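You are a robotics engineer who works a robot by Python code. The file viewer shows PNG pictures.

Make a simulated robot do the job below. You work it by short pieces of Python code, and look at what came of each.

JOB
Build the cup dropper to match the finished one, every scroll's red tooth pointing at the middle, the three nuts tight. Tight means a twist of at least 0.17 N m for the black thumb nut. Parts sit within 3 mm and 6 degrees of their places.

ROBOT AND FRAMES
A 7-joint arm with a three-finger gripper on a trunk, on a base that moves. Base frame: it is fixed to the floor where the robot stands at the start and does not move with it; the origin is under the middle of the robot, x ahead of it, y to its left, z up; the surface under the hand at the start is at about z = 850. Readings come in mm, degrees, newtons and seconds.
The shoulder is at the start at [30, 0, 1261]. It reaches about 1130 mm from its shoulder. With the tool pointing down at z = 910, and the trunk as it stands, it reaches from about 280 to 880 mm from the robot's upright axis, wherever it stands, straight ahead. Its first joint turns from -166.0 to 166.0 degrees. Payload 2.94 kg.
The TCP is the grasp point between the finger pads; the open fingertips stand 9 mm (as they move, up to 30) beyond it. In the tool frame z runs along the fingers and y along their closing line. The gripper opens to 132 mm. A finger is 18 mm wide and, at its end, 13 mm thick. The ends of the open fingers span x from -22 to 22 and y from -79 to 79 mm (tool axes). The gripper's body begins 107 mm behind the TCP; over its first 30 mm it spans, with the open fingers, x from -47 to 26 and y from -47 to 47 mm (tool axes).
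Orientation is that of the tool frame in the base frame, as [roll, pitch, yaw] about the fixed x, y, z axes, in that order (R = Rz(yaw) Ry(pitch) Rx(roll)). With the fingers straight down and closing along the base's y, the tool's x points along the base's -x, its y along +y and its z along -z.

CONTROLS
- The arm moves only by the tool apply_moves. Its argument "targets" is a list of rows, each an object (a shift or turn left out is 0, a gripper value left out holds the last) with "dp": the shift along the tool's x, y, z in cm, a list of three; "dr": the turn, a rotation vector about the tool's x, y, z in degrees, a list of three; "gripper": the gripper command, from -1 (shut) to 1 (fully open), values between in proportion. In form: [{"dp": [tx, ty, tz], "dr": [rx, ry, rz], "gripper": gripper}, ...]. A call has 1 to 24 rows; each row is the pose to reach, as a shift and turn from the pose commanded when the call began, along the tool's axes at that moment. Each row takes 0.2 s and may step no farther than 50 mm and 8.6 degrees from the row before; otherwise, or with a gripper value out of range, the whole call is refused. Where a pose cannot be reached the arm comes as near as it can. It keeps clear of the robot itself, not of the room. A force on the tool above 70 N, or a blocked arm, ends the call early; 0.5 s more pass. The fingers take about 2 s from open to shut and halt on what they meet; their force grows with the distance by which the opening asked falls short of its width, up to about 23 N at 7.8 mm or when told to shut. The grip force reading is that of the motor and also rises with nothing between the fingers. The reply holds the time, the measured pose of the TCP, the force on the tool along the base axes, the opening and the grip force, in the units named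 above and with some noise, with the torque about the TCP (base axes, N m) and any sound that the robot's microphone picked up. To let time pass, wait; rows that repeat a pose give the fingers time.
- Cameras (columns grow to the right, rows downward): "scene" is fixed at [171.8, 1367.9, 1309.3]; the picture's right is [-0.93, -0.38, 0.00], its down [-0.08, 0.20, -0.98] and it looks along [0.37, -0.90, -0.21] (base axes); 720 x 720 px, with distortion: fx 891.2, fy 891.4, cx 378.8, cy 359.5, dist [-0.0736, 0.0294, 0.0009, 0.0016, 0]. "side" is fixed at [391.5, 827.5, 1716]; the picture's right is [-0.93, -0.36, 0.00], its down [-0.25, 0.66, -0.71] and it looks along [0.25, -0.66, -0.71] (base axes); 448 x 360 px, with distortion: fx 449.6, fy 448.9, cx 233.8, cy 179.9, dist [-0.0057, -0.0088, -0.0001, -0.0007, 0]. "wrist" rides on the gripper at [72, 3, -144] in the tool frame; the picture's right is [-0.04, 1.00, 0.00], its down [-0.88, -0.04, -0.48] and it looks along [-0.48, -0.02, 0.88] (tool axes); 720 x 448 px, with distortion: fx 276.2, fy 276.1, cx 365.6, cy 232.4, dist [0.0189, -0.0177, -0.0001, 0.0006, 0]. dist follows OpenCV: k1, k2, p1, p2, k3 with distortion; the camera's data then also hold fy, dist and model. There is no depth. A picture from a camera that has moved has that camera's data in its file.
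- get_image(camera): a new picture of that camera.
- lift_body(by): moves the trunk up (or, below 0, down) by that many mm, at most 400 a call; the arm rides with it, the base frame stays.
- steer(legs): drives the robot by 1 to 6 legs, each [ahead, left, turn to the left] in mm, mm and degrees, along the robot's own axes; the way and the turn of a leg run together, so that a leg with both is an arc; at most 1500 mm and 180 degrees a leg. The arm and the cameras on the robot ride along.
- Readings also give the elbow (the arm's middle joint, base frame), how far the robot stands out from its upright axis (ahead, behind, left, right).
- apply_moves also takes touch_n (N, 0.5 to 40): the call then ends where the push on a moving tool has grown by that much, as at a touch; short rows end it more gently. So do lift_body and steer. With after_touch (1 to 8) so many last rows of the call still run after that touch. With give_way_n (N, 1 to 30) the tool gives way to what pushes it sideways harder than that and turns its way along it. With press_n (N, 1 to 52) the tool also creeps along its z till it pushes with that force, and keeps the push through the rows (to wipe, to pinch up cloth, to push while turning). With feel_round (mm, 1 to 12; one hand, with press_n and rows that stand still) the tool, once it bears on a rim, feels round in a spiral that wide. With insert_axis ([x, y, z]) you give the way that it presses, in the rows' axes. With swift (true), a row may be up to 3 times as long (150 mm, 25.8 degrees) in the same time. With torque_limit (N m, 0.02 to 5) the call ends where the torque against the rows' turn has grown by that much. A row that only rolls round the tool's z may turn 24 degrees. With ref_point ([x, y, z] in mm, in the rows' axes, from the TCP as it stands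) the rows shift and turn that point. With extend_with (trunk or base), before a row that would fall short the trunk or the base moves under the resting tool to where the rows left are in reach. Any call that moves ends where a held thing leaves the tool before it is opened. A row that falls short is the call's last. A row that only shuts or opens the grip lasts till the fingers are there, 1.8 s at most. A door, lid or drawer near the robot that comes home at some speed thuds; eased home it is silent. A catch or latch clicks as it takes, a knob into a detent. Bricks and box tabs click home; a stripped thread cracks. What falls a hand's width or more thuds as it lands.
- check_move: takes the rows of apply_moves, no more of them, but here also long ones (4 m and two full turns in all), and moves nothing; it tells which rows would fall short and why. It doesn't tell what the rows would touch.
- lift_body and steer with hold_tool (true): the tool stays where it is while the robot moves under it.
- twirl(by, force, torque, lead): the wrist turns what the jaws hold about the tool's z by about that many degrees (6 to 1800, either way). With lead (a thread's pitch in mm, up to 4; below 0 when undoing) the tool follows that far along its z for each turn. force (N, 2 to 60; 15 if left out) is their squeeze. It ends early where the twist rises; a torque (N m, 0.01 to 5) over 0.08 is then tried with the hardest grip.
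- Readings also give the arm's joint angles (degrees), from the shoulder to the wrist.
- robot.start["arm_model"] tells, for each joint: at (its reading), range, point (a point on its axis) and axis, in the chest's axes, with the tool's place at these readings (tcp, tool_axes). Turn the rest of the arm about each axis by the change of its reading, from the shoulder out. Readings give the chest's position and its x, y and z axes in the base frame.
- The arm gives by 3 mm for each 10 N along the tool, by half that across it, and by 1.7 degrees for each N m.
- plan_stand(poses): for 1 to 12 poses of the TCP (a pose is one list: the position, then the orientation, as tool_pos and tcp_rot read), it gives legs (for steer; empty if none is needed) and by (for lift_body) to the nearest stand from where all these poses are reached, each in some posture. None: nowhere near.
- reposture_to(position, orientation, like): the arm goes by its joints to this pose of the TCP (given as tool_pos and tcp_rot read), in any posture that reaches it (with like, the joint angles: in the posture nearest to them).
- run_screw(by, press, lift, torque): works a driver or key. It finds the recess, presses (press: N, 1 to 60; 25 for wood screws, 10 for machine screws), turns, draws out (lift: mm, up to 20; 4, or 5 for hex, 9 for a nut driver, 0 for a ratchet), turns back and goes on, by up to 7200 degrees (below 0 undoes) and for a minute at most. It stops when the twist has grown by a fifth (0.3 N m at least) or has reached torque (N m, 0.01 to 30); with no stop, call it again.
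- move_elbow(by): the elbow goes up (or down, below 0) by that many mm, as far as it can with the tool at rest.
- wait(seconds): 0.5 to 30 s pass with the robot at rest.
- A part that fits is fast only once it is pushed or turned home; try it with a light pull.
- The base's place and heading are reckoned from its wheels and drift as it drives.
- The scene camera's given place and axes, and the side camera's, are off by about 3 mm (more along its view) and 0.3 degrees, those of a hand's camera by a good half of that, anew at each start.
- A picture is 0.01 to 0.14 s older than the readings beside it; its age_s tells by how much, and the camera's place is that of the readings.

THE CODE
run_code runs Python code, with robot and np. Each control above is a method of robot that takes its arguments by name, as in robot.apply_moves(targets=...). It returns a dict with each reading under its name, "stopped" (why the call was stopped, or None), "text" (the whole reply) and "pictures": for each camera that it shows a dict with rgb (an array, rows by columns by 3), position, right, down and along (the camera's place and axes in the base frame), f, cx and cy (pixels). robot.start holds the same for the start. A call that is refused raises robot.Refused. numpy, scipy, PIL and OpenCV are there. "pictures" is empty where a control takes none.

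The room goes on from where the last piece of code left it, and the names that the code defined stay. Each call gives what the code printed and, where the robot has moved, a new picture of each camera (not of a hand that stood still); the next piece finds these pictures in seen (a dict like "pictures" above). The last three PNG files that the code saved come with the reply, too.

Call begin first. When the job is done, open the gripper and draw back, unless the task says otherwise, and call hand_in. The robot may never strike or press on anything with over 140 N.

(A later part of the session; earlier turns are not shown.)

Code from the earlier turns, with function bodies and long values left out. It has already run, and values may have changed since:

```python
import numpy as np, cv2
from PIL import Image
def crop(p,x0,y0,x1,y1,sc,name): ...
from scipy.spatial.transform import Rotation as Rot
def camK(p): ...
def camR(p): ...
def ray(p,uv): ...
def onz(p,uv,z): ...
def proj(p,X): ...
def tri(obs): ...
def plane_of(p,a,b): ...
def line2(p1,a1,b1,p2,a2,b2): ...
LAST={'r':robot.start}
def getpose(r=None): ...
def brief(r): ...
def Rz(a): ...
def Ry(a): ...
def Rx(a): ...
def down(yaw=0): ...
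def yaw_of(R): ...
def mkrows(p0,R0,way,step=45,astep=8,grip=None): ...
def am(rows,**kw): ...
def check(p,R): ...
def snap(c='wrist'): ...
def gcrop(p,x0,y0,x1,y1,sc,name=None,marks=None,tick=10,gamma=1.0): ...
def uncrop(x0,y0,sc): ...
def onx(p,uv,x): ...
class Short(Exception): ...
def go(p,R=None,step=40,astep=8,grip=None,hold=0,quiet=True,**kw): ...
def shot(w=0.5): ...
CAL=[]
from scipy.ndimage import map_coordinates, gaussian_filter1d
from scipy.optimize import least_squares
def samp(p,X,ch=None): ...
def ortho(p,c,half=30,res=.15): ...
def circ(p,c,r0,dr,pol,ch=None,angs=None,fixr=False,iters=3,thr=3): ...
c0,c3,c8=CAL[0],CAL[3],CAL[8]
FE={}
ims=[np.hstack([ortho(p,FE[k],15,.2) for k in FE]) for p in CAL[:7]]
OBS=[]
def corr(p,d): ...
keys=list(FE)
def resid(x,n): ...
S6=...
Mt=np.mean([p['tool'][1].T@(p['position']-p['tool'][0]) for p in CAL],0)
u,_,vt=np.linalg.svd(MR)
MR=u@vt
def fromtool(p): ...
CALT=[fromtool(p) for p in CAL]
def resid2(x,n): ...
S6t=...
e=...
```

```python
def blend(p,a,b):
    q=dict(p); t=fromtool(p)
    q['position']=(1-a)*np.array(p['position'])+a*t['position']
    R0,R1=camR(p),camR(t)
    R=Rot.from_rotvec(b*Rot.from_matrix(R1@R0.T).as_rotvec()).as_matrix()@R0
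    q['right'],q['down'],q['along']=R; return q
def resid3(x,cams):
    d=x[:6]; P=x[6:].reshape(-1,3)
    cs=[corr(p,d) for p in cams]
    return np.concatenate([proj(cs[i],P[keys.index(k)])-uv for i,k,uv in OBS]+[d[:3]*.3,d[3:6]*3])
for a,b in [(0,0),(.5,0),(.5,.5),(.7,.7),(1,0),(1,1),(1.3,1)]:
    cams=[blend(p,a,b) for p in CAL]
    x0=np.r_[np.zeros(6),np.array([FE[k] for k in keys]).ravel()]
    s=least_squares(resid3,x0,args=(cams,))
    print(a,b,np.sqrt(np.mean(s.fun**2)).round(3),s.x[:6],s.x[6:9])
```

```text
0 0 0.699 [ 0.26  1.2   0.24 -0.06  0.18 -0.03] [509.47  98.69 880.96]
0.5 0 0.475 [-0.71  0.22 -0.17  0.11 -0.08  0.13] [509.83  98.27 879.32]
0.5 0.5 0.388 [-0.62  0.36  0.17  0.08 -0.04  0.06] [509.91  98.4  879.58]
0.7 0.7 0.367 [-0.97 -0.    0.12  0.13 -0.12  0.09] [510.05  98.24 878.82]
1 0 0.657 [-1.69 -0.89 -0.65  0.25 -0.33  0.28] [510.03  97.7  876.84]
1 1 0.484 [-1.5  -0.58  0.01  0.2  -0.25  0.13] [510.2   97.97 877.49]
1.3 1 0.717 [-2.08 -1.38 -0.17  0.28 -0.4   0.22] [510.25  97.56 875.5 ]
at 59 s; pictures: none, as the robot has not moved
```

```python
cams=[blend(p,.65,.65) for p in CAL]
s=least_squares(resid3,np.r_[np.zeros(6),np.array([FE[k] for k in keys]).ravel()],args=(cams,))
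DCAM=s.x[:6].copy(); print(DCAM); FE={k:v for k,v in zip(keys,s.x[6:].reshape(-1,3))}; print(FE)
def shot(w=0.5):
    r=robot.wait(seconds=w); LAST['r']=r
    p=dict(snap()); p['tool']=getpose(); p['gap']=r['finger_gap']
    q=corr(blend(p,.65,.65),DCAM); q['raw']=p; return q
def toolcam(p):
    # the camera expressed in the tool frame
    q=dict(p); q['position']=Mt.copy(); q['right'],q['down'],q['along']=MR; return corr(q,DCAM)
def grip(g,n=1):
    r=am([{'gripper':float(g)}]*n); return r
def gcmd(gap): return gap/66.-1
go([480,520,1030],down(0))
go([480,560,1030],down(90))
G={}
for gap in (100,60,40,25,12,0):
    r=grip(gcmd(gap),2); G[gap]=(shot(),snap('scene')); print(gap,brief(LAST['r']))
uv=proj(G[0][1],getpose()[0]); print(uv)
Image.fromarray(np.hstack([gcrop(G[g][1],uv[0]-60,uv[1]-110,uv[0]+60,uv[1]+45,2) for g in G])).save('a.png')
Image.fromarray(np.vstack([np.hstack([gcrop(G[g][0],270,130,470,300,2.3) for g in gs]) for gs in ((100,60,40),(25,12,0))])).save('b.png')
```

```text
[-0.88  0.09  0.14  0.12 -0.1   0.08]
{'sp1': array([510.02,  98.28, 879.02]), 'sp2': array([510.94, 146.  , 878.96]), 'sp3': array([511.8 , 193.76, 878.9 ]), 'so1': array([606.08, 138.12, 880.64]), 'so2': array([653.53,  51.87, 880.32]), 'so3': array([704.53, 135.96, 880.05]), 'sc1': array([442.61, 135.61, 875.51]), 'sc2': array([546.44, -19.79, 875.94])}
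100 t=66.0 pos=[480.6, 562.3, 1028.9] rot=[-179.7, 0.0, -89.6] F=[-0.2, -0.5, 0.4] T=[0.0, 0.04, 0.01] gap=99.7 gf=0.0 stop=None
60 t=67.9 pos=[480.9, 561.9, 1028.7] rot=[-179.8, -0.1, -89.6] F=[0.2, -0.6, 0.4] T=[-0.03, 0.01, -0.01] gap=60.1 gf=0.1 stop=None
40 t=69.6 pos=[480.5, 561.4, 1028.8] rot=[-179.9, -0.1, -89.7] F=[0.1, -0.5, -0.2] T=[0.0, -0.01, 0.02] gap=40.1 gf=0.0 stop=None
25 t=71.3 pos=[482.5, 563.0, 1028.1] rot=[-179.9, -0.2, -89.7] F=[-0.2, -0.3, -0.1] T=[0.0, 0.0, -0.02] gap=24.7 gf=0.0 stop=None
12 t=72.9 pos=[481.2, 562.4, 1029.7] rot=[179.7, 0.2, -89.5] F=[-0.7, -1.1, 0.7] T=[-0.02, 0.02, 0.02] gap=11.9 gf=0.0 stop=None
0 t=74.3 pos=[480.7, 560.7, 1028.3] rot=[179.7, 0.1, -89.5] F=[-0.1, 0.3, 0.4] T=[-0.04, 0.0, 0.0] gap=0.2 gf=18.6 stop=None
[398.39 450.33]
at 74 s; pictures: scene, wrist, side, a.png, b.png
```

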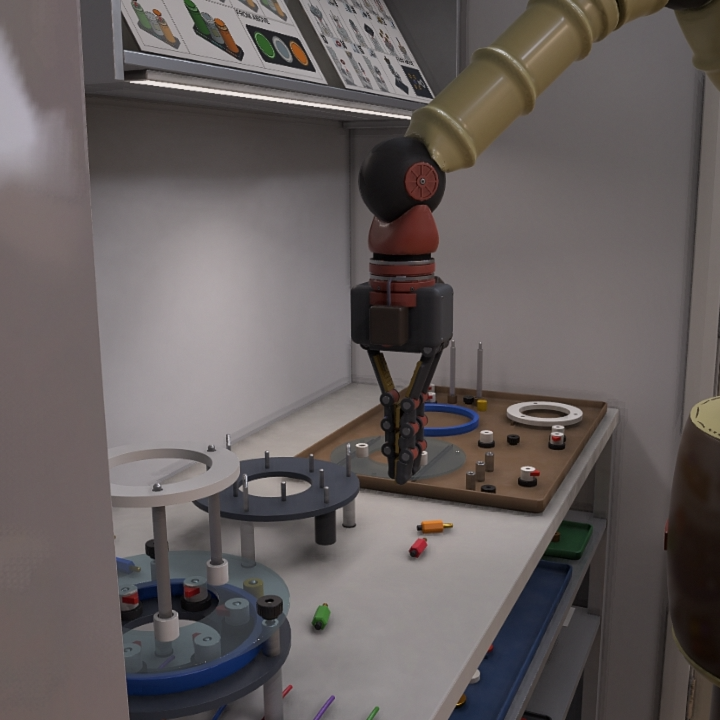

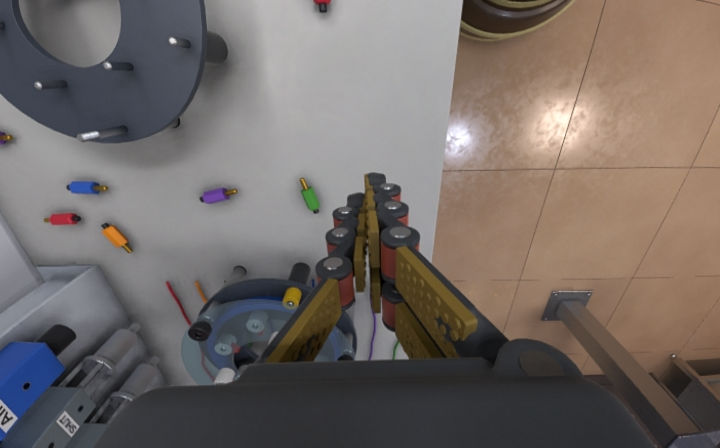

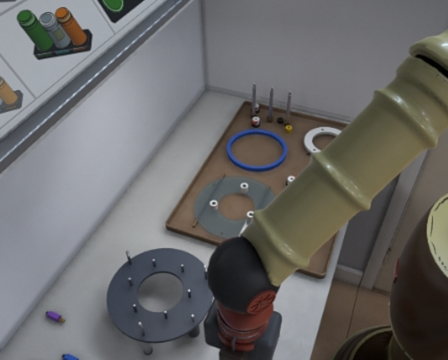

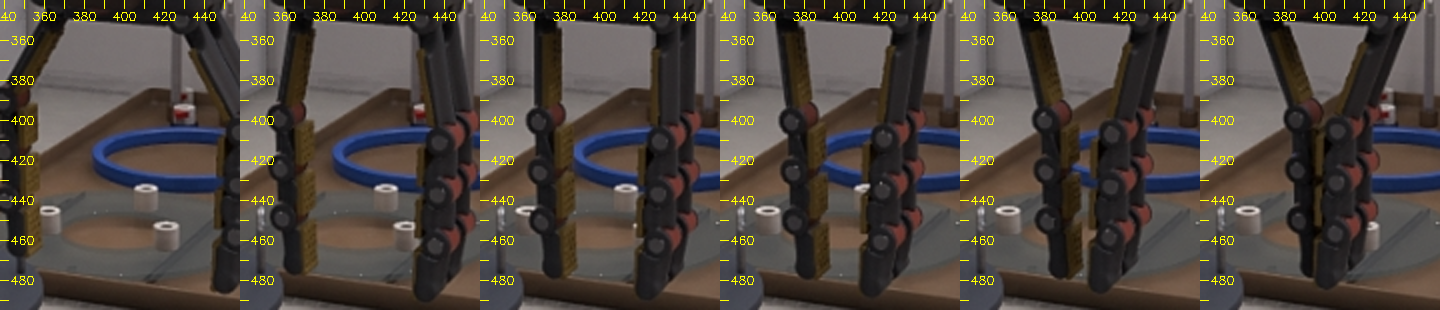

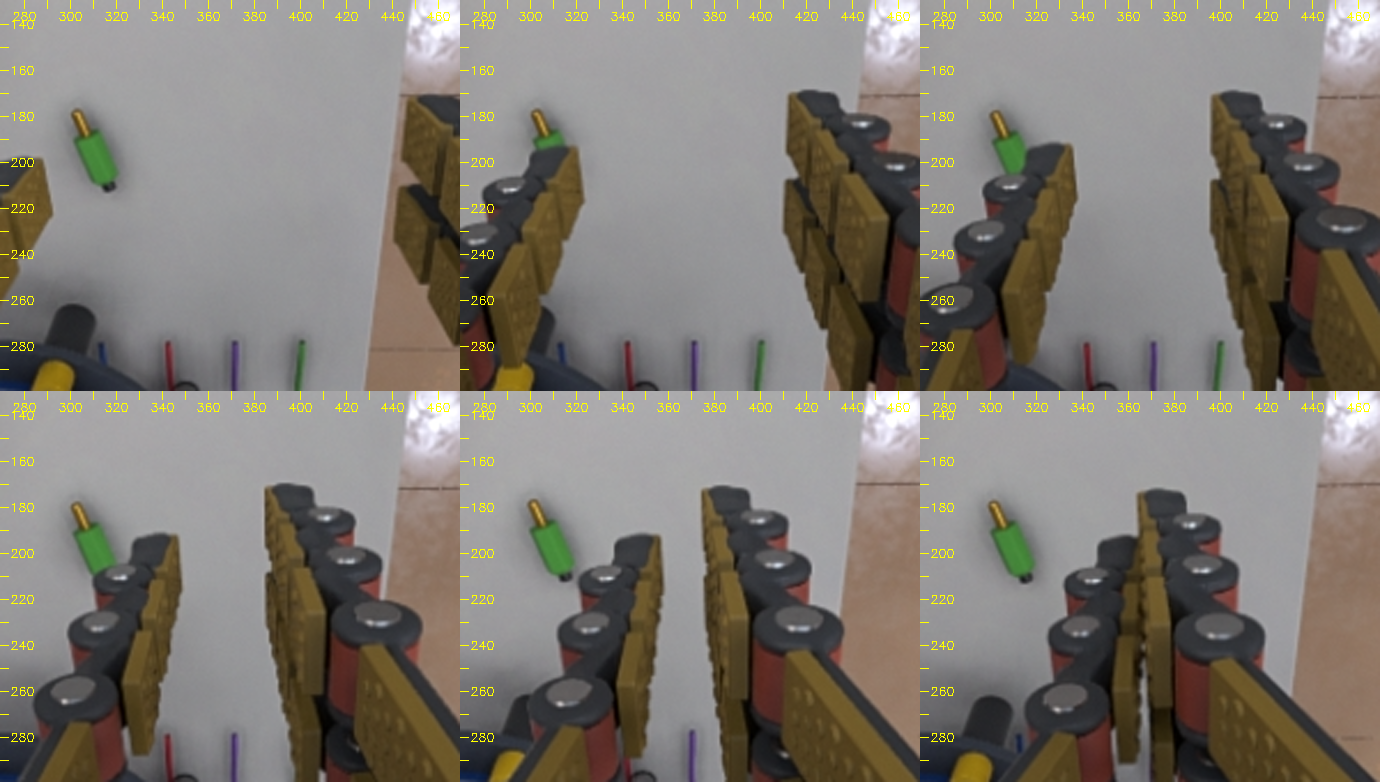

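```python
def track(pa,pb,uv,h=14):
    a=pa['rgb'].astype(np.float32).mean(2); b=pb['rgb'].astype(np.float32).mean(2)
    pt=np.array([[uv]],np.float32)
    q,st,er=cv2.calcOpticalFlowPyrLK(a.astype(np.uint8),b.astype(np.uint8),pt,None,winSize=(2*h+1,2*h+1),maxLevel=1,criteria=(3,50,1e-4))
    return q[0,0]
ref=G[0][0]
for g in (100,60,40,25,12):
    p=G[g][0]; out=[]
    for uv,z in (((87,188),855),((322,8),855),((118,66),930)):
        obs=track(ref,p,uv)-uv
        e=[]
        for f in (lambda x:x['raw'],lambda x:fromtool(x['raw'])):
            X=onz(f(ref),uv,z); e.append(proj(f(p),X)-uv)
        out.append(f'obs{obs} cam{e[0]} tcp{e[1]}')
    print(g,' | '.join(out))
    print('    ',np.array(p['raw']['position'])-fromtool(p['raw'])['position'])
# fingertip extension from the wrist pictures
tc=toolcam(G[0][0])
def onplane(p,uv,ax,val):
    d=ray(p,uv)[0];o=np.array(p['position']);return o+d*(val-o[ax])/d[ax]
for g,uv1,uv2 in ((100,(287.5,198.5),(446,172)),(60,(320,193.5),(412.5,170.5)),(40,(335,192.5),(396.5,170.5)),(25,(346.5,192.5),(385,171.5)),(12,(356,193),(374.5,172))):
    print(g,onplane(tc,uv1,0,9),onplane(tc,uv2,0,22))
print(132,onplane(tc,(257.5,209),0,9),onplane(tc,(481,178),0,22))
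```

```text
100 obs[ 3.19 -0.8 ] cam[ 3.15 -2.56] tcp[ 3.97 -1.78] | obs[1.67 0.48] cam[ 1.09 -1.02] tcp[ 1.67 -1.52] | obs[ 3.33 -0.03] cam[ 2.98 -1.98] tcp[ 3.03 -1.63]
     [0.04 0.6  0.43]
60 obs[ 2.83 -0.83] cam[ 2.76 -2.56] tcp[ 3.67 -0.99] | obs[1.41 0.52] cam[ 0.77 -1.01] tcp[ 1.75 -0.54] | obs[ 3.07 -0.25] cam[ 2.72 -2.17] tcp[ 3.15 -0.79]
     [-0.51  1.15  0.8 ]
40 obs[ 2.39 -0.22] cam[ 3.44 -1.18] tcp[3.25 0.03] | obs[1.07 1.67] cam[1.13 1.62] tcp[0.79 0.3 ] | obs[2.84 0.7 ] cam[4.1  0.41] tcp[2.47 0.49]
     [0.26 0.04 1.19]
25 obs[2.77 0.19] cam[ 2.33 -1.  ] tcp[ 3.78 -0.87] | obs[1.49 1.76] cam[0.86 0.46] tcp[ 2.78 -1.74] | obs[3.72 1.08] cam[ 2.65 -0.46] tcp[ 3.66 -1.87]
     [-1.33 -0.91  0.66]
12 obs[ 0.49 -0.66] cam[ 0.55 -1.54] tcp[ 0.6  -2.02] | obs[-0.34 -0.55] cam[-1.02 -0.41] tcp[ 0.48 -2.52] | obs[ 0.39 -0.4 ] cam[ 0.34 -0.94] tcp[ 0.84 -2.83]
     [-2.09 -0.11 -0.15]
100 [  9.   -50.3   23.71] [22.   49.92 24.28]
60 [  9.   -30.35  30.64] [22.   30.35 30.52]
40 [  9.   -20.44  31.44] [22.   20.33 32.02]
25 [  9.   -12.72  30.58] [22.   12.89 30.85]
12 [ 9.   -6.36 28.94] [22.    6.17 30.7 ]
132 [  9.   -64.37   8.27] [22.   65.98  9.96]
at 74 s; pictures: none, as the robot has not moved
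```

```python
grip(1,2)
BV=[]
for (x,y,z,yaw) in [(690,425,990,0),(740,425,990,0),(700,440,990,70),(700,410,990,-70),(700,425,990,-130),(700,425,990,0)]:
    go([x,y,z],down(yaw))
    BV.append(shot()); print(yaw,LAST['r']['tool_pos'],LAST['r']['tcp_rot'],LAST['r']['joint angles'],LAST['r']['elbow'])
gcrop(BV[1],220,20,520,290,4,'a.png')
Image.fromarray(np.vstack([np.hstack([ortho(BV[i],[700,425,938],125,.55) for i in ii]) for ii in ((0,1,2),(3,4,5))])).save('b.png')
```

```text
0 [689.9, 423.2, 990.4] [-179.9, -0.1, 179.7] [-27.2, 39.4, 5.3, 81.8, -0.2, 53.3, 27.1] [364.0, 261.6, 1475.7]
0 [740.1, 424.8, 991.2] [-179.8, -0.1, -179.7] [-25.5, 45.9, 3.1, 72.4, -0.1, 58.3, 24.9] [391.7, 262.8, 1444.3]
70 [700.8, 439.3, 989.5] [-179.9, 0.2, -110.2] [-27.8, 40.8, 6.1, 78.0, 0.1, 54.5, -42.3] [369.5, 268.8, 1464.2]
-70 [699.5, 409.7, 988.5] [-179.7, -0.3, 110.1] [-25.6, 38.2, 8.7, 78.9, 0.4, 54.1, 94.9] [367.3, 249.4, 1471.2]
-130 [698.5, 425.3, 989.8] [179.7, -0.1, 49.9] [-26.9, 38.3, 9.3, 77.7, -0.3, 54.2, 156.8] [364.6, 263.5, 1467.5]
0 [701.4, 425.8, 989.7] [-179.9, -0.1, -180.0] [-26.8, 38.4, 10.8, 76.2, 0.0, 54.3, 26.3] [370.2, 260.3, 1471.7]
at 97 s; pictures: scene, wrist, side, a.png, b.png
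```

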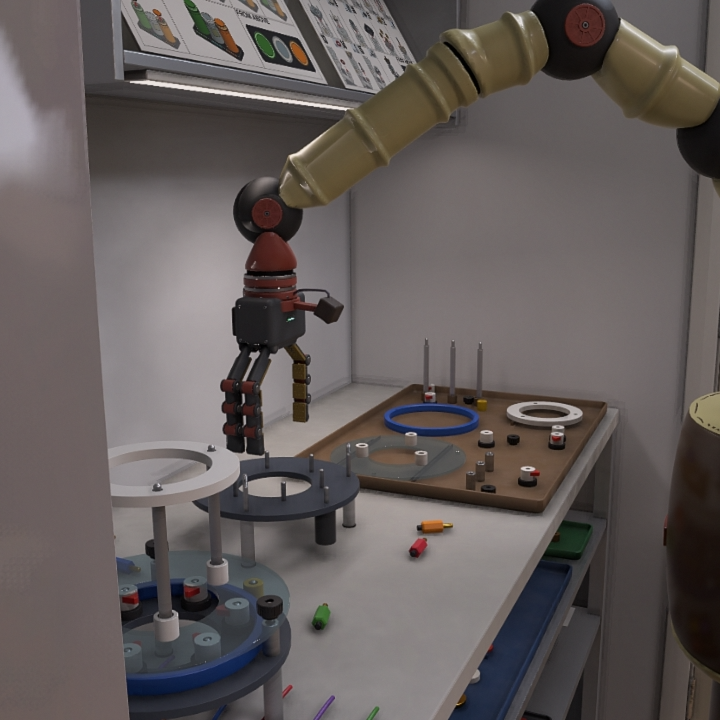

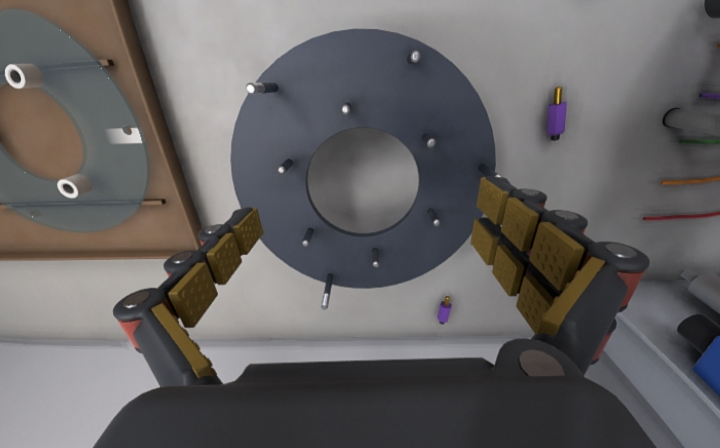

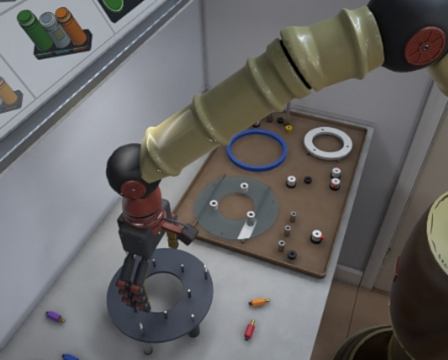

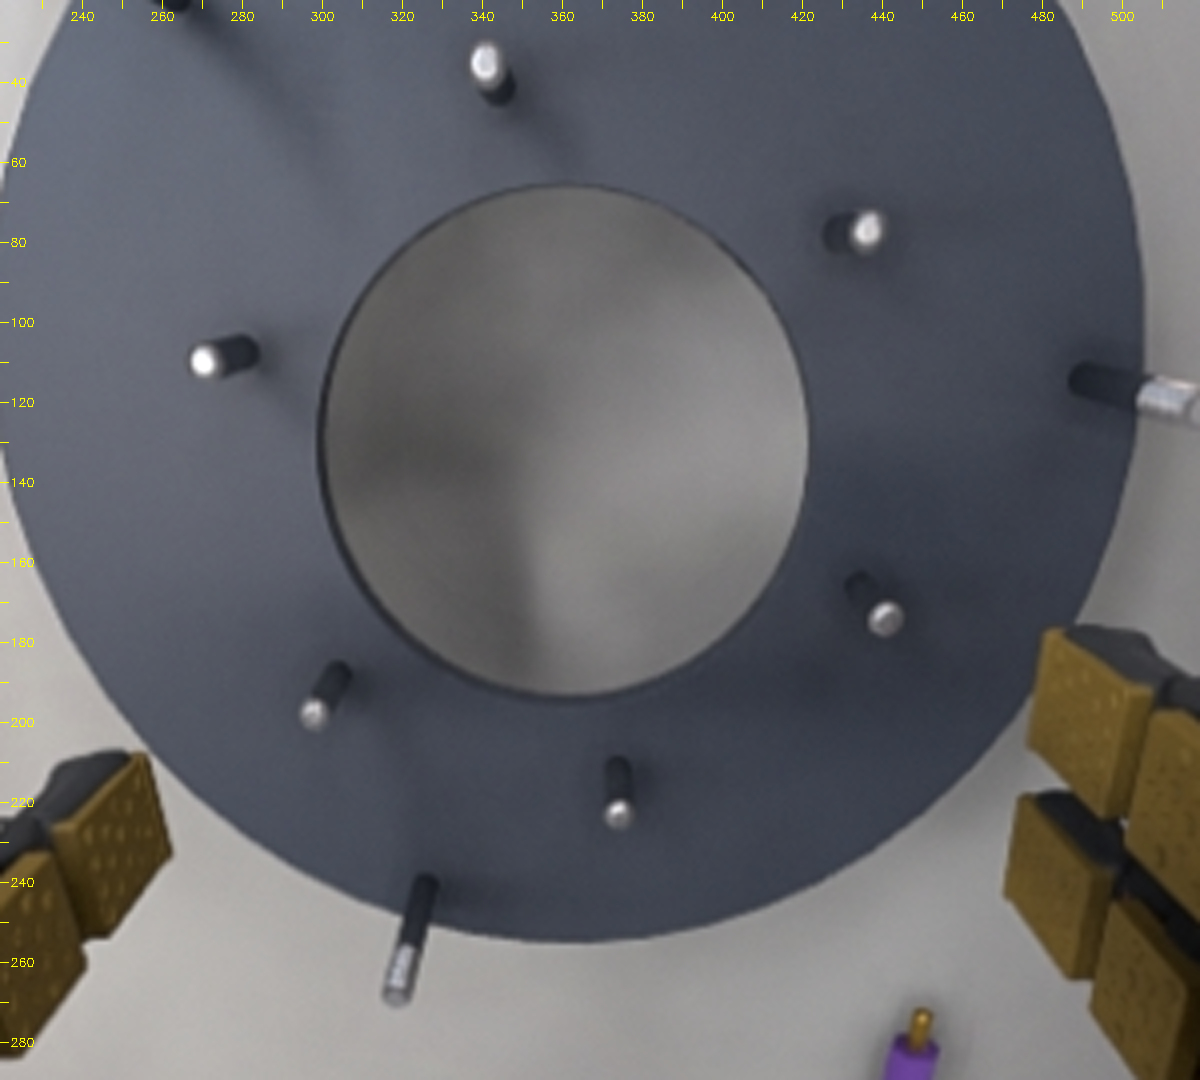

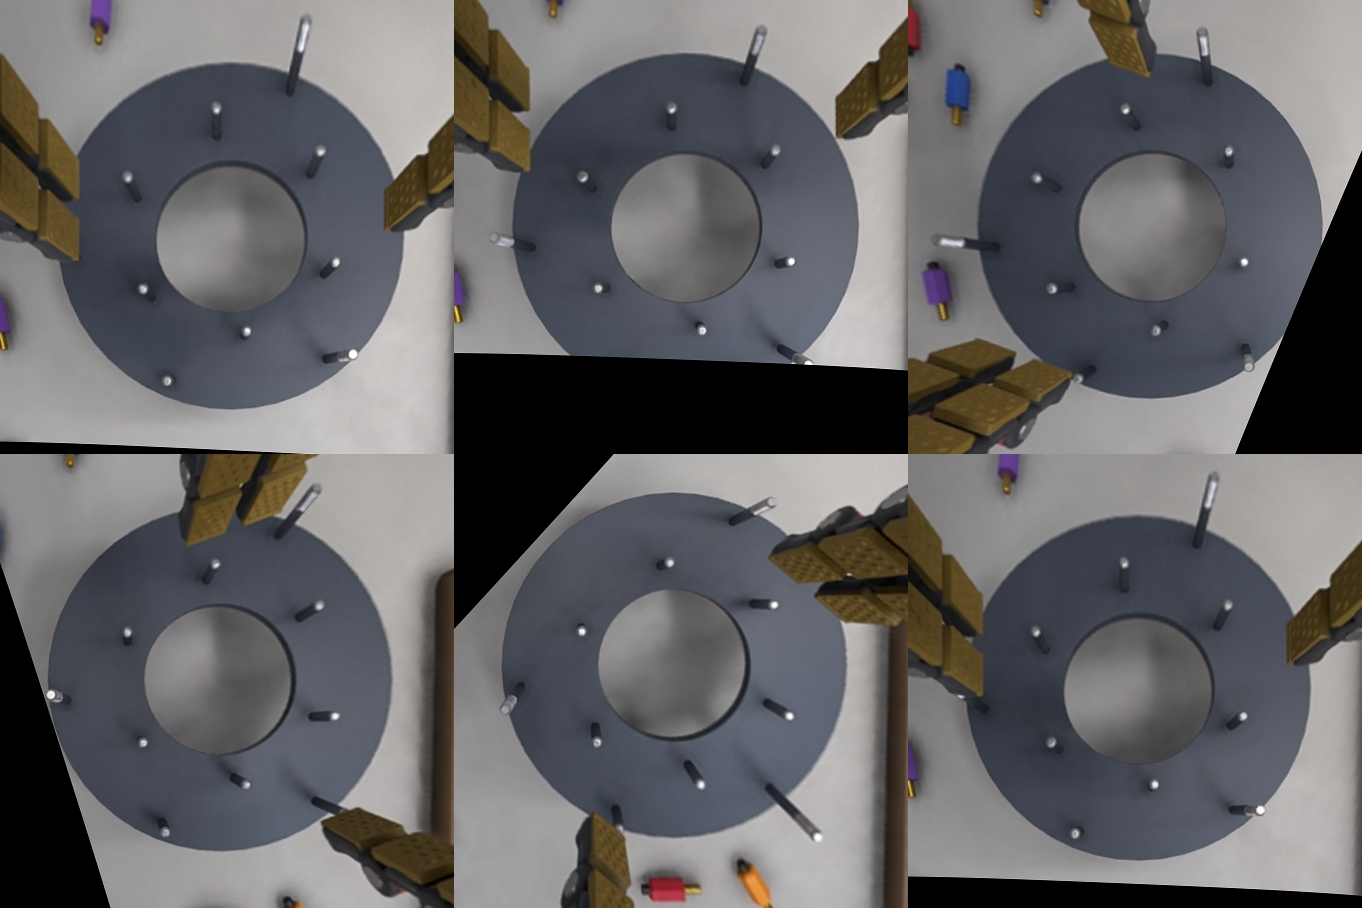

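```python
def o2w(c,half,res,col,row):
    n=int(2*half/res); return np.array([c[0]-(row-(n-1)/2)*res,c[1]-(col-(n-1)/2)*res,c[2]])
def blob(p,c,half=4.5,res=.1,frac=.45):
    c=np.array(c,float)
    for it in range(2):
        o=ortho(p,c,half,res).astype(float).mean(2)
        bg=np.percentile(o,30); m=o>bg+frac*(min(o.max(),bg+110)-bg)
        n,lab,st,ce=cv2.connectedComponentsWithStats(m.astype(np.uint8))
        if n<2: return None
        k=1+np.argmax(st[1:,4]); c=o2w(c,half,res,*ce[k])
    return c,st[k,4]*res*res
PIN=[]
for col,row in [(217,107),(128,177),(143,289),(246,331),(336,262),(320,150),(167,380)]:
    c=o2w([700,425,938],125,.55,col,row); obs=[]
    for i,p in enumerate(BV):
        uv=proj(p,c)
        if not(8<uv[1]<340): continue
        b=blob(p,c)
        if b and 12<b[1]<45: obs.append((p,proj(p,b[0])))
    X,e=tri(obs); PIN.append(X); print(X,e)
PIN=np.array(PIN); cen=PIN[:6].mean(0); print(cen)
d=PIN-cen; print(np.hypot(d[:,0],d[:,1]),np.degrees(np.arctan2(d[:,1],d[:,0])))
for z in (912,915,918):
    out=[]
    for p in BV:
        c,r_,e,q=circ(p,[cen[0],cen[1],z],106,4,+1,thr=8); out.append(np.r_[c[:2],r_,q])
    print(z); print(np.array(out))
```

```text
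[765.01 430.49 937.22] [0.5, 0.79, 0.18, 0.6, 0.23, 0.32]
[727.13 479.27 937.36] [0.43, 0.72, 0.29, 0.39, 0.17, 0.18]
[665.94 470.84 937.29] [0.32, 0.27, 0.27, 0.17, 0.15, 0.17]
[642.74 413.55 937.4 ] [0.26, 0.45, 0.3, 0.25, 0.48]
[680.68 364.79 937.51] [0.04, 0.68, 0.03, 0.32, 0.23, 0.32]
[741.8  373.18 937.28] [0.11, 0.62, 0.09, 0.44, 0.07, 0.24]
[615.09 456.97 939.31] [0.5, 3.56, 2.45, 2.35, 1.07]
[703.88 422.02 937.34]
[61.71 61.79 61.83 61.73 61.76 61.83 95.42] [   7.89   67.9   127.85 -172.11 -112.07  -52.17  158.52]
912
[[705.3  422.54 107.92   0.82]
 [704.74 421.82 107.8    0.72]
 [704.26 422.72 107.54   0.79]
 [704.19 422.2  107.24   0.86]
 [703.77 421.95 107.42   0.85]
 [705.04 422.6  107.43   0.85]]
915
[[704.11 422.6  106.46   0.82]
 [704.23 421.89 106.34   0.72]
 [703.83 422.02 106.07   0.79]
 [703.83 422.96 105.79   0.86]
 [704.34 422.72 105.97   0.85]
 [704.   422.68 105.97   0.85]]
918
[[702.91 422.65 105.     0.83]
 [703.73 421.97 104.89   0.72]
 [703.4  421.32 104.6    0.79]
 [703.47 423.73 104.33   0.86]
 [704.91 423.5  104.51   0.85]
 [702.95 422.76 104.51   0.85]]
at 97 s; pictures: none, as the robot has not moved
```

```python
BC=np.array([704.0,422.25]); PH=7.87; ZP=915.5
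def pol(r,a,z): return np.array([BC[0]+r*np.cos(np.radians(a)),BC[1]+r*np.sin(np.radians(a)),z])
go([620,200,1030],down(0))
TV=[]
for (x,y,z,yaw) in [(500,-60,950,0),(520,-190,960,0),(660,-100,960,0),(690,-190,1025,0),(760,-200,1025,0),(700,-170,1025,-60)]:
    if z<1000 and x>600: go([560,-100,1000],down(0))
    if z>1000 and len(TV)==3: go([650,-100,1025],down(0))
    go([x,y,z],down(yaw))
    TV.append(shot()); print(yaw,LAST['r']['tool_pos'],LAST['r']['tcp_rot'],LAST['r']['joint angles'],LAST['r']['elbow'])
Image.fromarray(np.vstack([np.hstack([TV[i]['rgb'] for i in ii]) for ii in ((0,1),(2,3))])).save('a.png')
gcrop(TV[4],200,20,440,240,5,'b.png')
gcrop(TV[5],240,120,480,340,5,'c.png')
```

```text
0 [498.8, -59.4, 946.1] [179.9, 0.1, -180.0] [21.6, 11.2, 26.1, 112.1, 0.3, 30.2, -22.5] [266.6, 31.2, 1552.8]
0 [523.3, -193.4, 959.9] [179.9, 0.1, -180.0] [33.8, 18.9, 22.7, 100.4, 0.4, 37.7, -34.6] [279.2, -30.6, 1531.1]
0 [663.0, -99.3, 957.8] [179.9, 0.0, -180.0] [19.4, 28.7, 19.5, 87.2, 0.3, 44.3, -20.1] [354.2, 10.2, 1493.6]
0 [692.2, -189.6, 1025.0] [179.9, 0.1, -180.0] [25.6, 33.3, 13.8, 76.0, 0.3, 56.4, -26.3] [353.3, -24.2, 1487.8]
0 [759.6, -198.2, 1020.5] [179.9, -0.4, -179.9] [23.9, 44.0, 9.5, 62.7, -0.1, 63.7, -24.4] [395.6, -35.4, 1441.3]
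-60 [698.3, -172.2, 1027.3] [-179.9, 0.3, 120.1] [23.9, 32.5, 14.6, 75.8, -0.3, 56.7, 35.8] [358.0, -17.3, 1490.6]
at 116 s; pictures: scene, wrist, side, a.png, b.png, c.png
```

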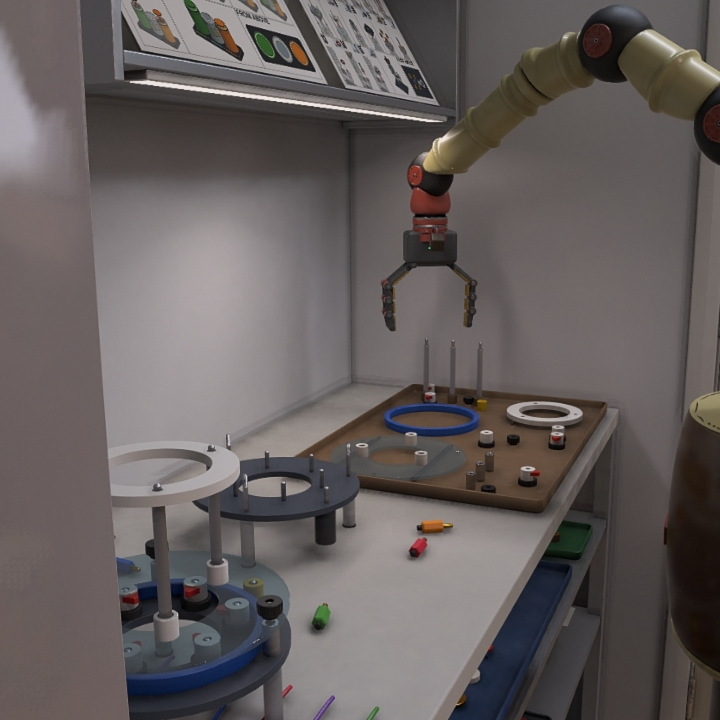

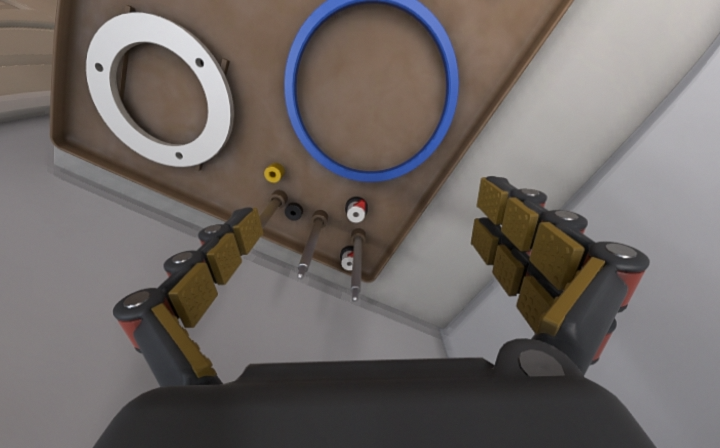

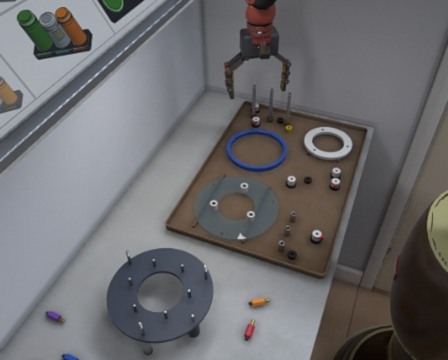

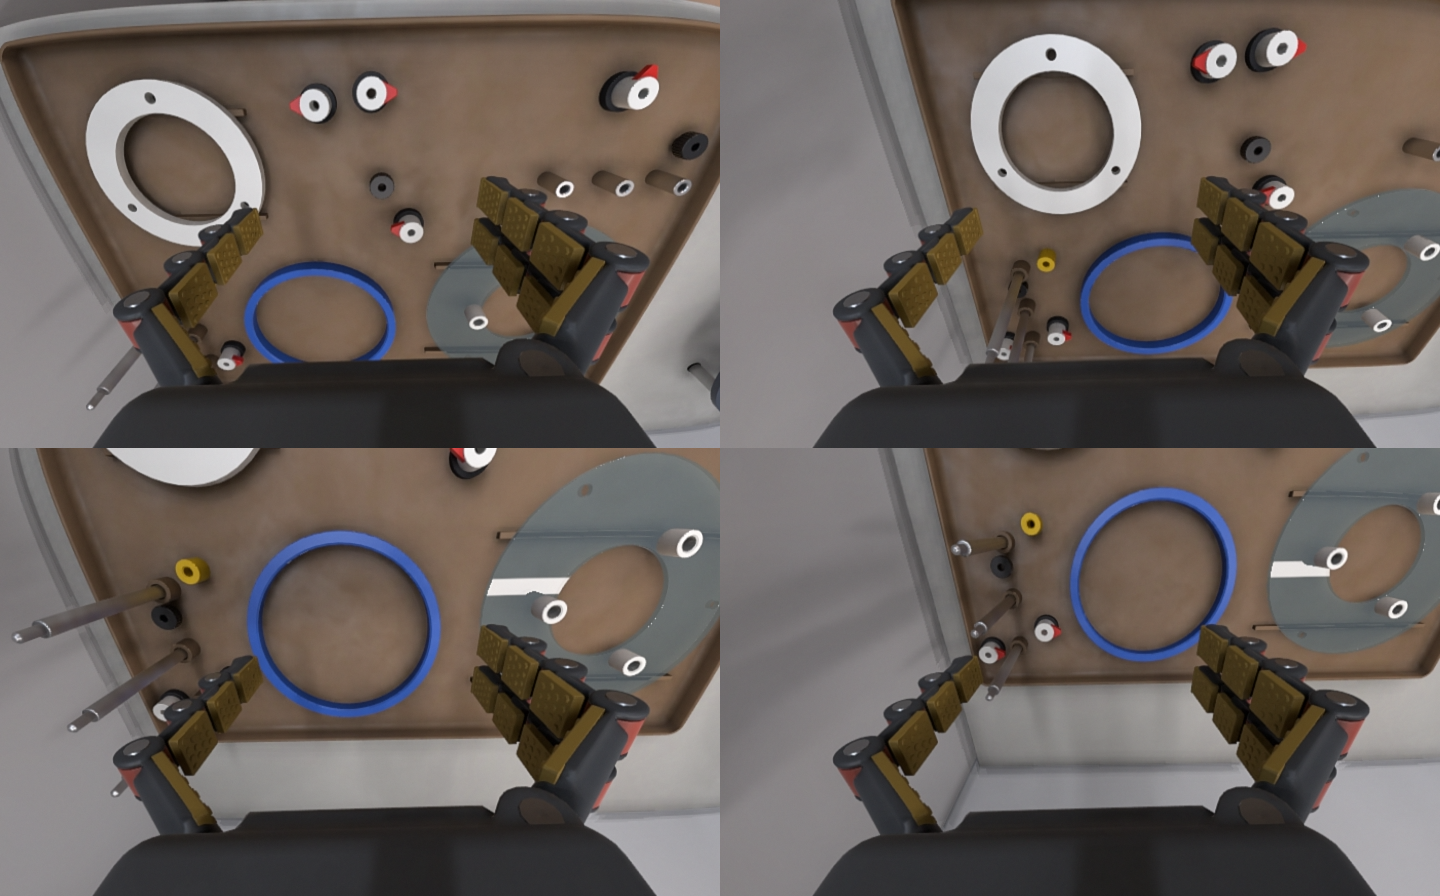

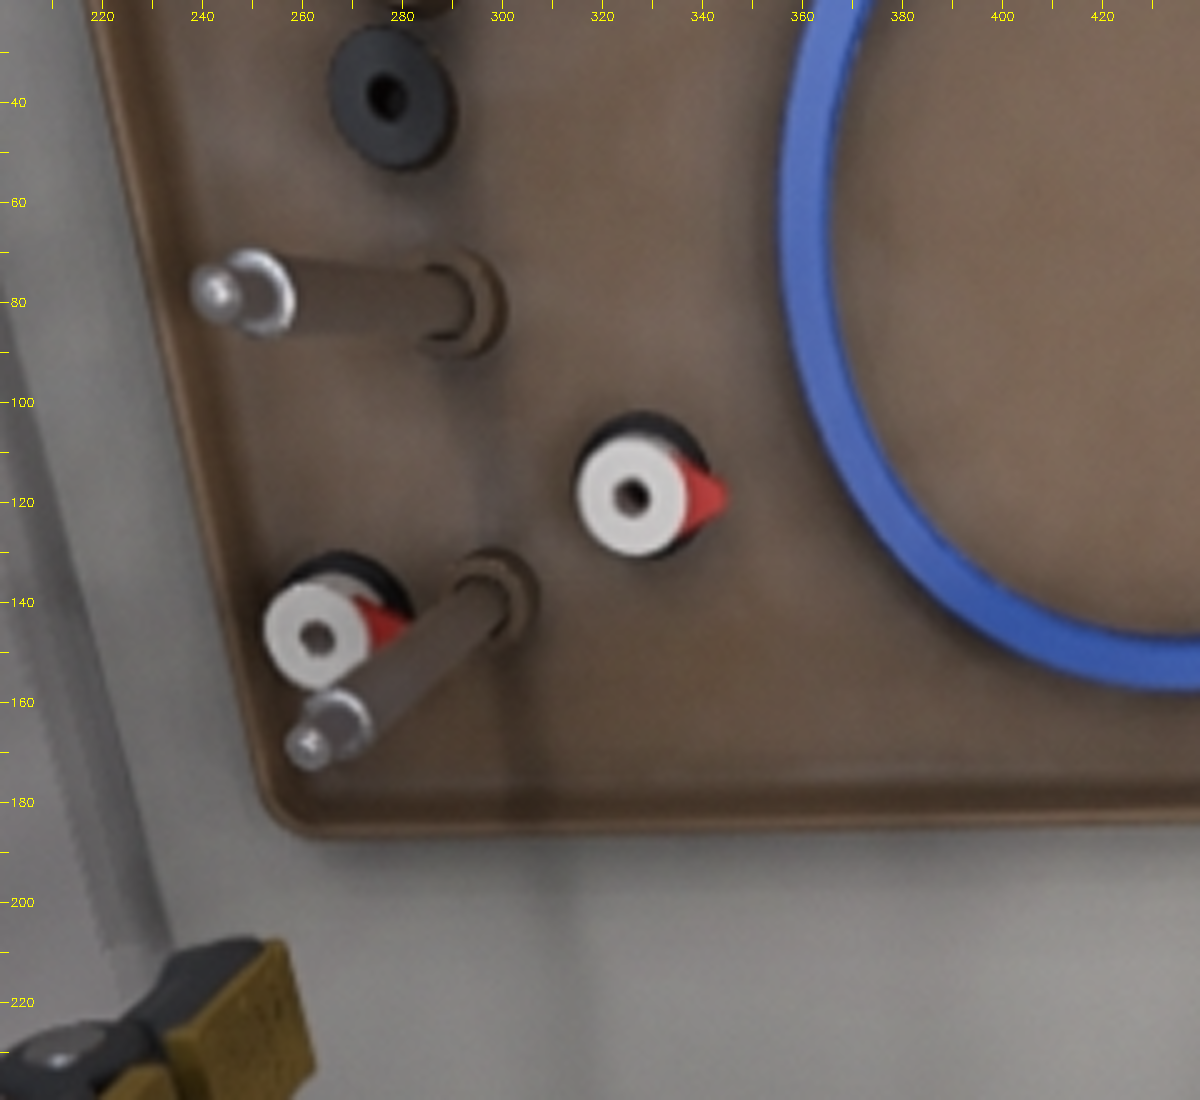

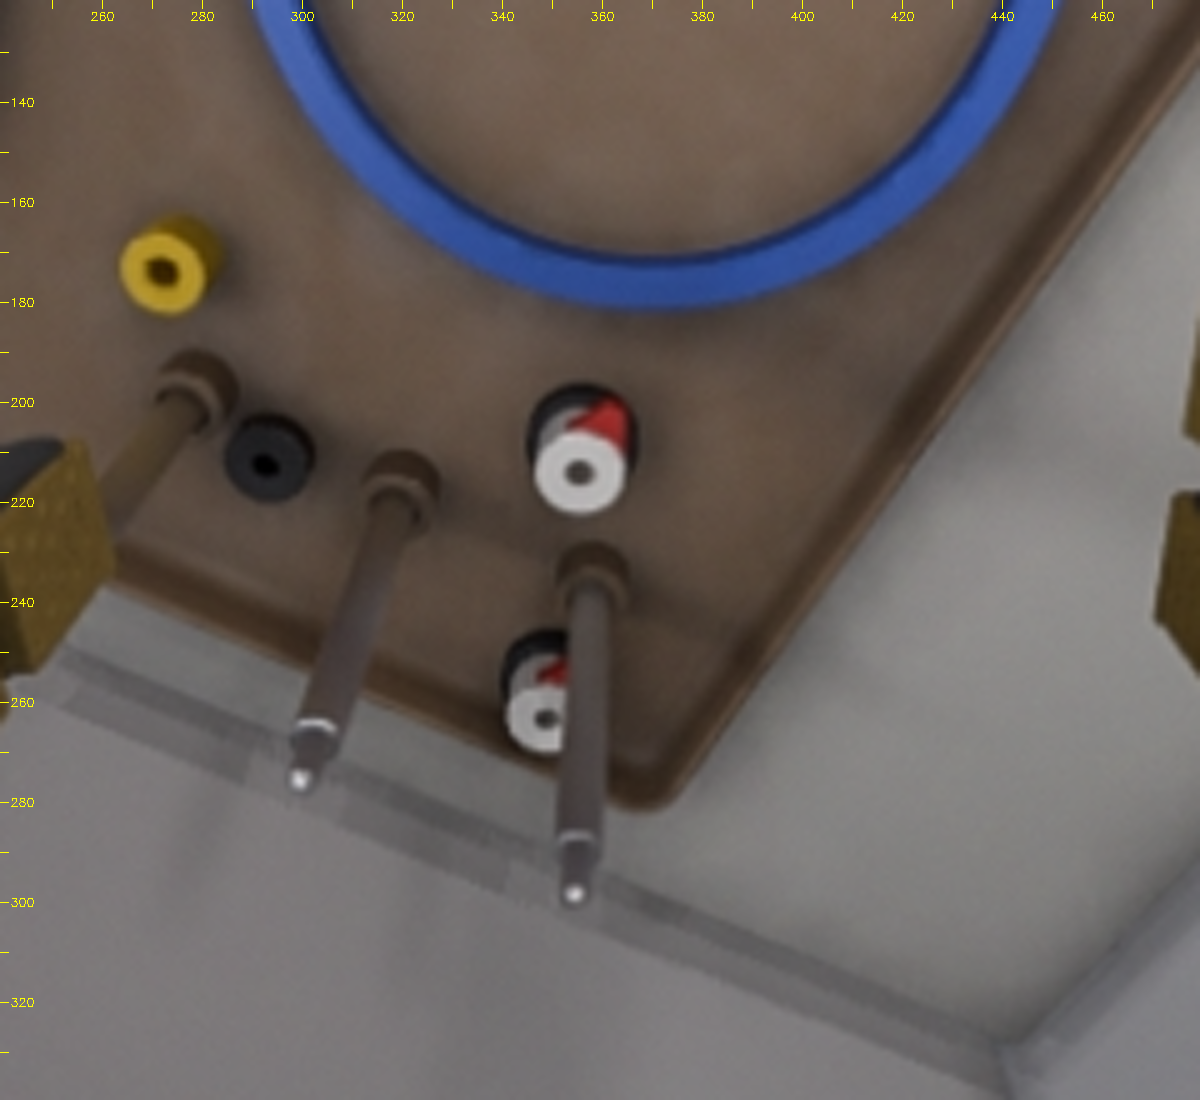

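```python
b=uncrop(200,20,5); c=uncrop(240,120,5)
t0,t1,t2,t3,t4,t5=TV
IT={}
pts=dict(
 scE=[(t4,b(632,497)),(t5,c(579,472)),(t3,(1044-720,631-448))],
 scF=[(t4,b(317,637)),(t5,c(546,718)),(t3,(988-720,654-448))],
 nutC=[(t4,b(386,98)),(t5,c(265,464)),(t2,(164,618-448))],
 pinion=[(t5,c(162,271)),(t2,(188,571-448)),(t3,(1030-720,524-448))],
 rod2=[(t4,b(216,293)),(t5,c(301,778)),(t2,(73,727-448))],
 rod3=[(t4,b(309,746)),(t5,c(575,893)),(t2,(117,793-448))],
 rod1=[(t2,(17,637-448)),(t3,(957-720,549-448)),(t0,(91,406))],
 scC=[(t0,(371,93)),(t1,(1281-720,48))],
 scD=[(t0,(314,105)),(t1,(1221-720,61))],
 nutB=[(t0,(381.5,187)),(t1,(1258-720,150))],
 nutA=[(CAL[0],(458,68)),(CAL[8],(252,529-448))],
 h1=[(t0,(150,98)),(t1,(1051-720,54))],
 h2=[(t0,(132,208)),(t1,(1002-720,173))],
 h3=[(t0,(246,206)),(t1,(1116-720,170))],
)
for k,o in pts.items():
    IT[k],e=tri(o); print(k,IT[k],e)
print('holder2',onz(t4,b(455,303),866),onz(t5,c(398,505),866))
print('holder3',onz(t4,b(488,603),866),onz(t5,c(591,590),866))
print('tray corner',onz(t4,b(280,825),868),onz(t5,c(640,805),868), onz(t4,b(100,10),868))
print('wall',onz(t4,b(170,960),850),onz(t4,b(0,300),850),onz(t5,c(1000,1040),850),onz(t5,c(60,660),850))
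Image.fromarray(np.hstack([ortho(t3,[690,-240,875],100,.3),ortho(t4,[690,-240,875],100,.3)])).save('a.png')
```

```text
scE [ 717.16 -236.7   870.05] [0.63, 0.89, 0.66]
scF [ 741.46 -304.25  871.05] [0.71, 0.76, 0.56]
nutC [ 650.14 -273.85  863.01] [0.58, 0.42, 0.18]
pinion [ 613.06 -239.37  863.28] [0.31, 0.3, 0.31]
rod2 [ 682.42 -269.26  973.47] [0.54, 0.53, 0.2]
rod3 [ 737.52 -269.89  973.67] [0.81, 0.15, 0.67]
rod1 [ 627.28 -268.63  973.45] [0.49, 0.32, 0.39]
scC [434.37 -53.43 871.7 ] [0.71, 0.71]
scD [440.54 -94.26 872.34] [0.92, 0.92]
nutB [506.71 -46.42 862.64] [0.61, 0.61]
nutA [481.59 205.69 860.62] [0.18, 0.18]
h1 [ 431.18 -214.72  864.55] [0.59, 0.59]
h2 [ 516.68 -266.48  864.54] [0.73, 0.73]
h3 [ 518.87 -166.4   863.39] [0.28, 0.28]
holder2 [ 682.14 -266.39  866.  ] [ 683.44 -267.34  866.  ]
holder3 [ 736.37 -268.73  866.  ] [ 736.31 -266.75  866.  ]
tray corner [ 781.45 -321.79  868.  ] [ 778.83 -320.48  868.  ] [ 635.57 -319.77  868.  ]
wall [ 820.48 -364.41  850.  ] [ 677.75 -360.26  850.  ] [ 934.28 -363.77  850.  ] [ 621.04 -362.86  850.  ]
at 116 s; pictures: a.png
```

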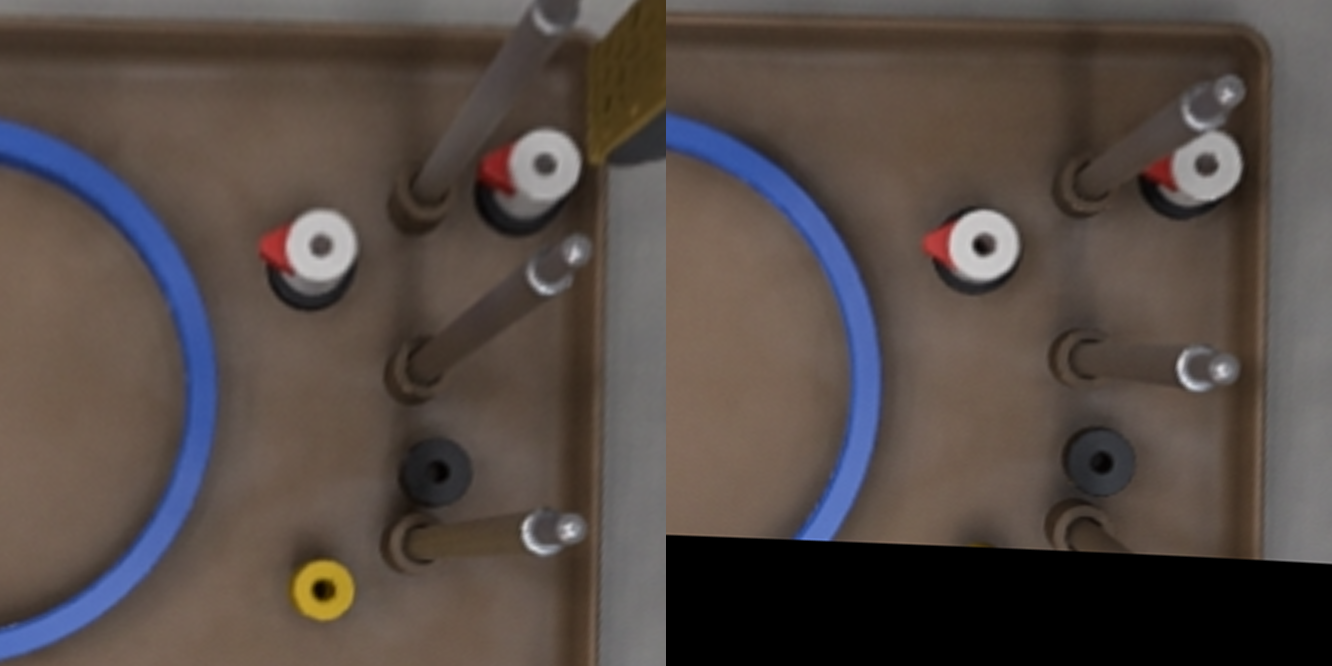

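```python
def rel(dw,dyaw=0,step=40,grip=None,hold=0,**kw):
    # a shift given in base axes, relative to the commanded pose
    p0,R0=getpose()
    rows=mkrows(p0,R0,[(p0+np.array(dw,float),Rz(dyaw)@R0)],step,8,grip)
    rows+= [rows[-1]]*hold
    return am(rows,**kw)
def goto(p,R,tol=1.2,step=40,**kw):
    go(p,R,step=step,**kw)
    for i in range(3):
        p1,R1=getpose(); e=np.array(p)-p1; ea=np.degrees(Rot.from_matrix(R1.T@R).magnitude())
        if np.abs(e).max()<tol and ea<.4: break
        go(p,R)
    return LAST['r']
go([620,-120,1030],down(0),grip=gcmd(30))
goto([450,50,920],down(0))
print(brief(LAST['r']))
r=rel([0,0,-30],step=10,touch_n=3); print(brief(r))
r=rel([0,0,-16],step=2,touch_n=2); print(r['text'])
r=robot.wait(seconds=1); LAST['r']=r; print(brief(r))
pt=shot()
rel([0,0,30]); print(brief(LAST['r']))
print(pt['tool'][0],pt['position']-pt['tool'][1]@toolcam(pt)['position'])
```

```text
t=122.7 pos=[450.8, 51.0, 920.0] rot=[179.9, -0.1, -179.9] F=[0.5, -0.9, -0.3] T=[0.01, 0.02, 0.0] gap=30.5 gf=0.1 stop=None
t=124.3 pos=[449.7, 50.4, 889.8] rot=[-179.9, 0.1, 179.8] F=[0.4, -0.5, 0.7] T=[0.01, 0.0, 0.0] gap=30.5 gf=0.0 stop=None
t: 125.8
tool_pos: [450.8, 51.0, 885.0]
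tcp_rot: [-179.9, 0.1, 179.8]
wrist_force: [0.4, -0.2, 0.4]
ft_torque: [0.02, 0.05, -0.01]
finger_gap: 29.9
grasp_force: 0.0
joint angles: [8.8, 7.7, 37.4, 117.6, 0.0, 17.0, -9.1]
elbow: [284.9, 78.9, 1535.4]
joints allow a turn about the tool's z of: [180.0, -160.0]
trunk travel left (down, up): [-249.0, 291.0]
robot x, y, heading: [39.9, 109.8, -0.3]
stands out: [465.0, 273.0, 273.0, 270.0]
chest position: [44.5, 113.2, 1185.2]
chest axes: [[1.0, -0.0073, -0.0034], [0.0073, 1.0, -0.0005], [0.0034, 0.0004, 1.0]]
stopped in row 5: the force on the tool changed by as much as was asked; the commanded pose now lies on the row's line, as far along as the tool got
t=126.8 pos=[450.8, 51.0, 885.0] rot=[-179.9, 0.1, 179.8] F=[-0.1, 0.0, 1.2] T=[0.0, 0.05, 0.03] gap=29.9 gf=0.0 stop=None
t=128.1 pos=[451.2, 51.0, 912.8] rot=[-179.9, 0.1, 179.8] F=[0.3, 0.4, -0.3] T=[0.02, 0.03, 0.02] gap=30.4 gf=0.0 stop=None
[450.8  51.  885. ] [450.35  51.32 884.66]
at 128 s; pictures: scene, wrist, side
```

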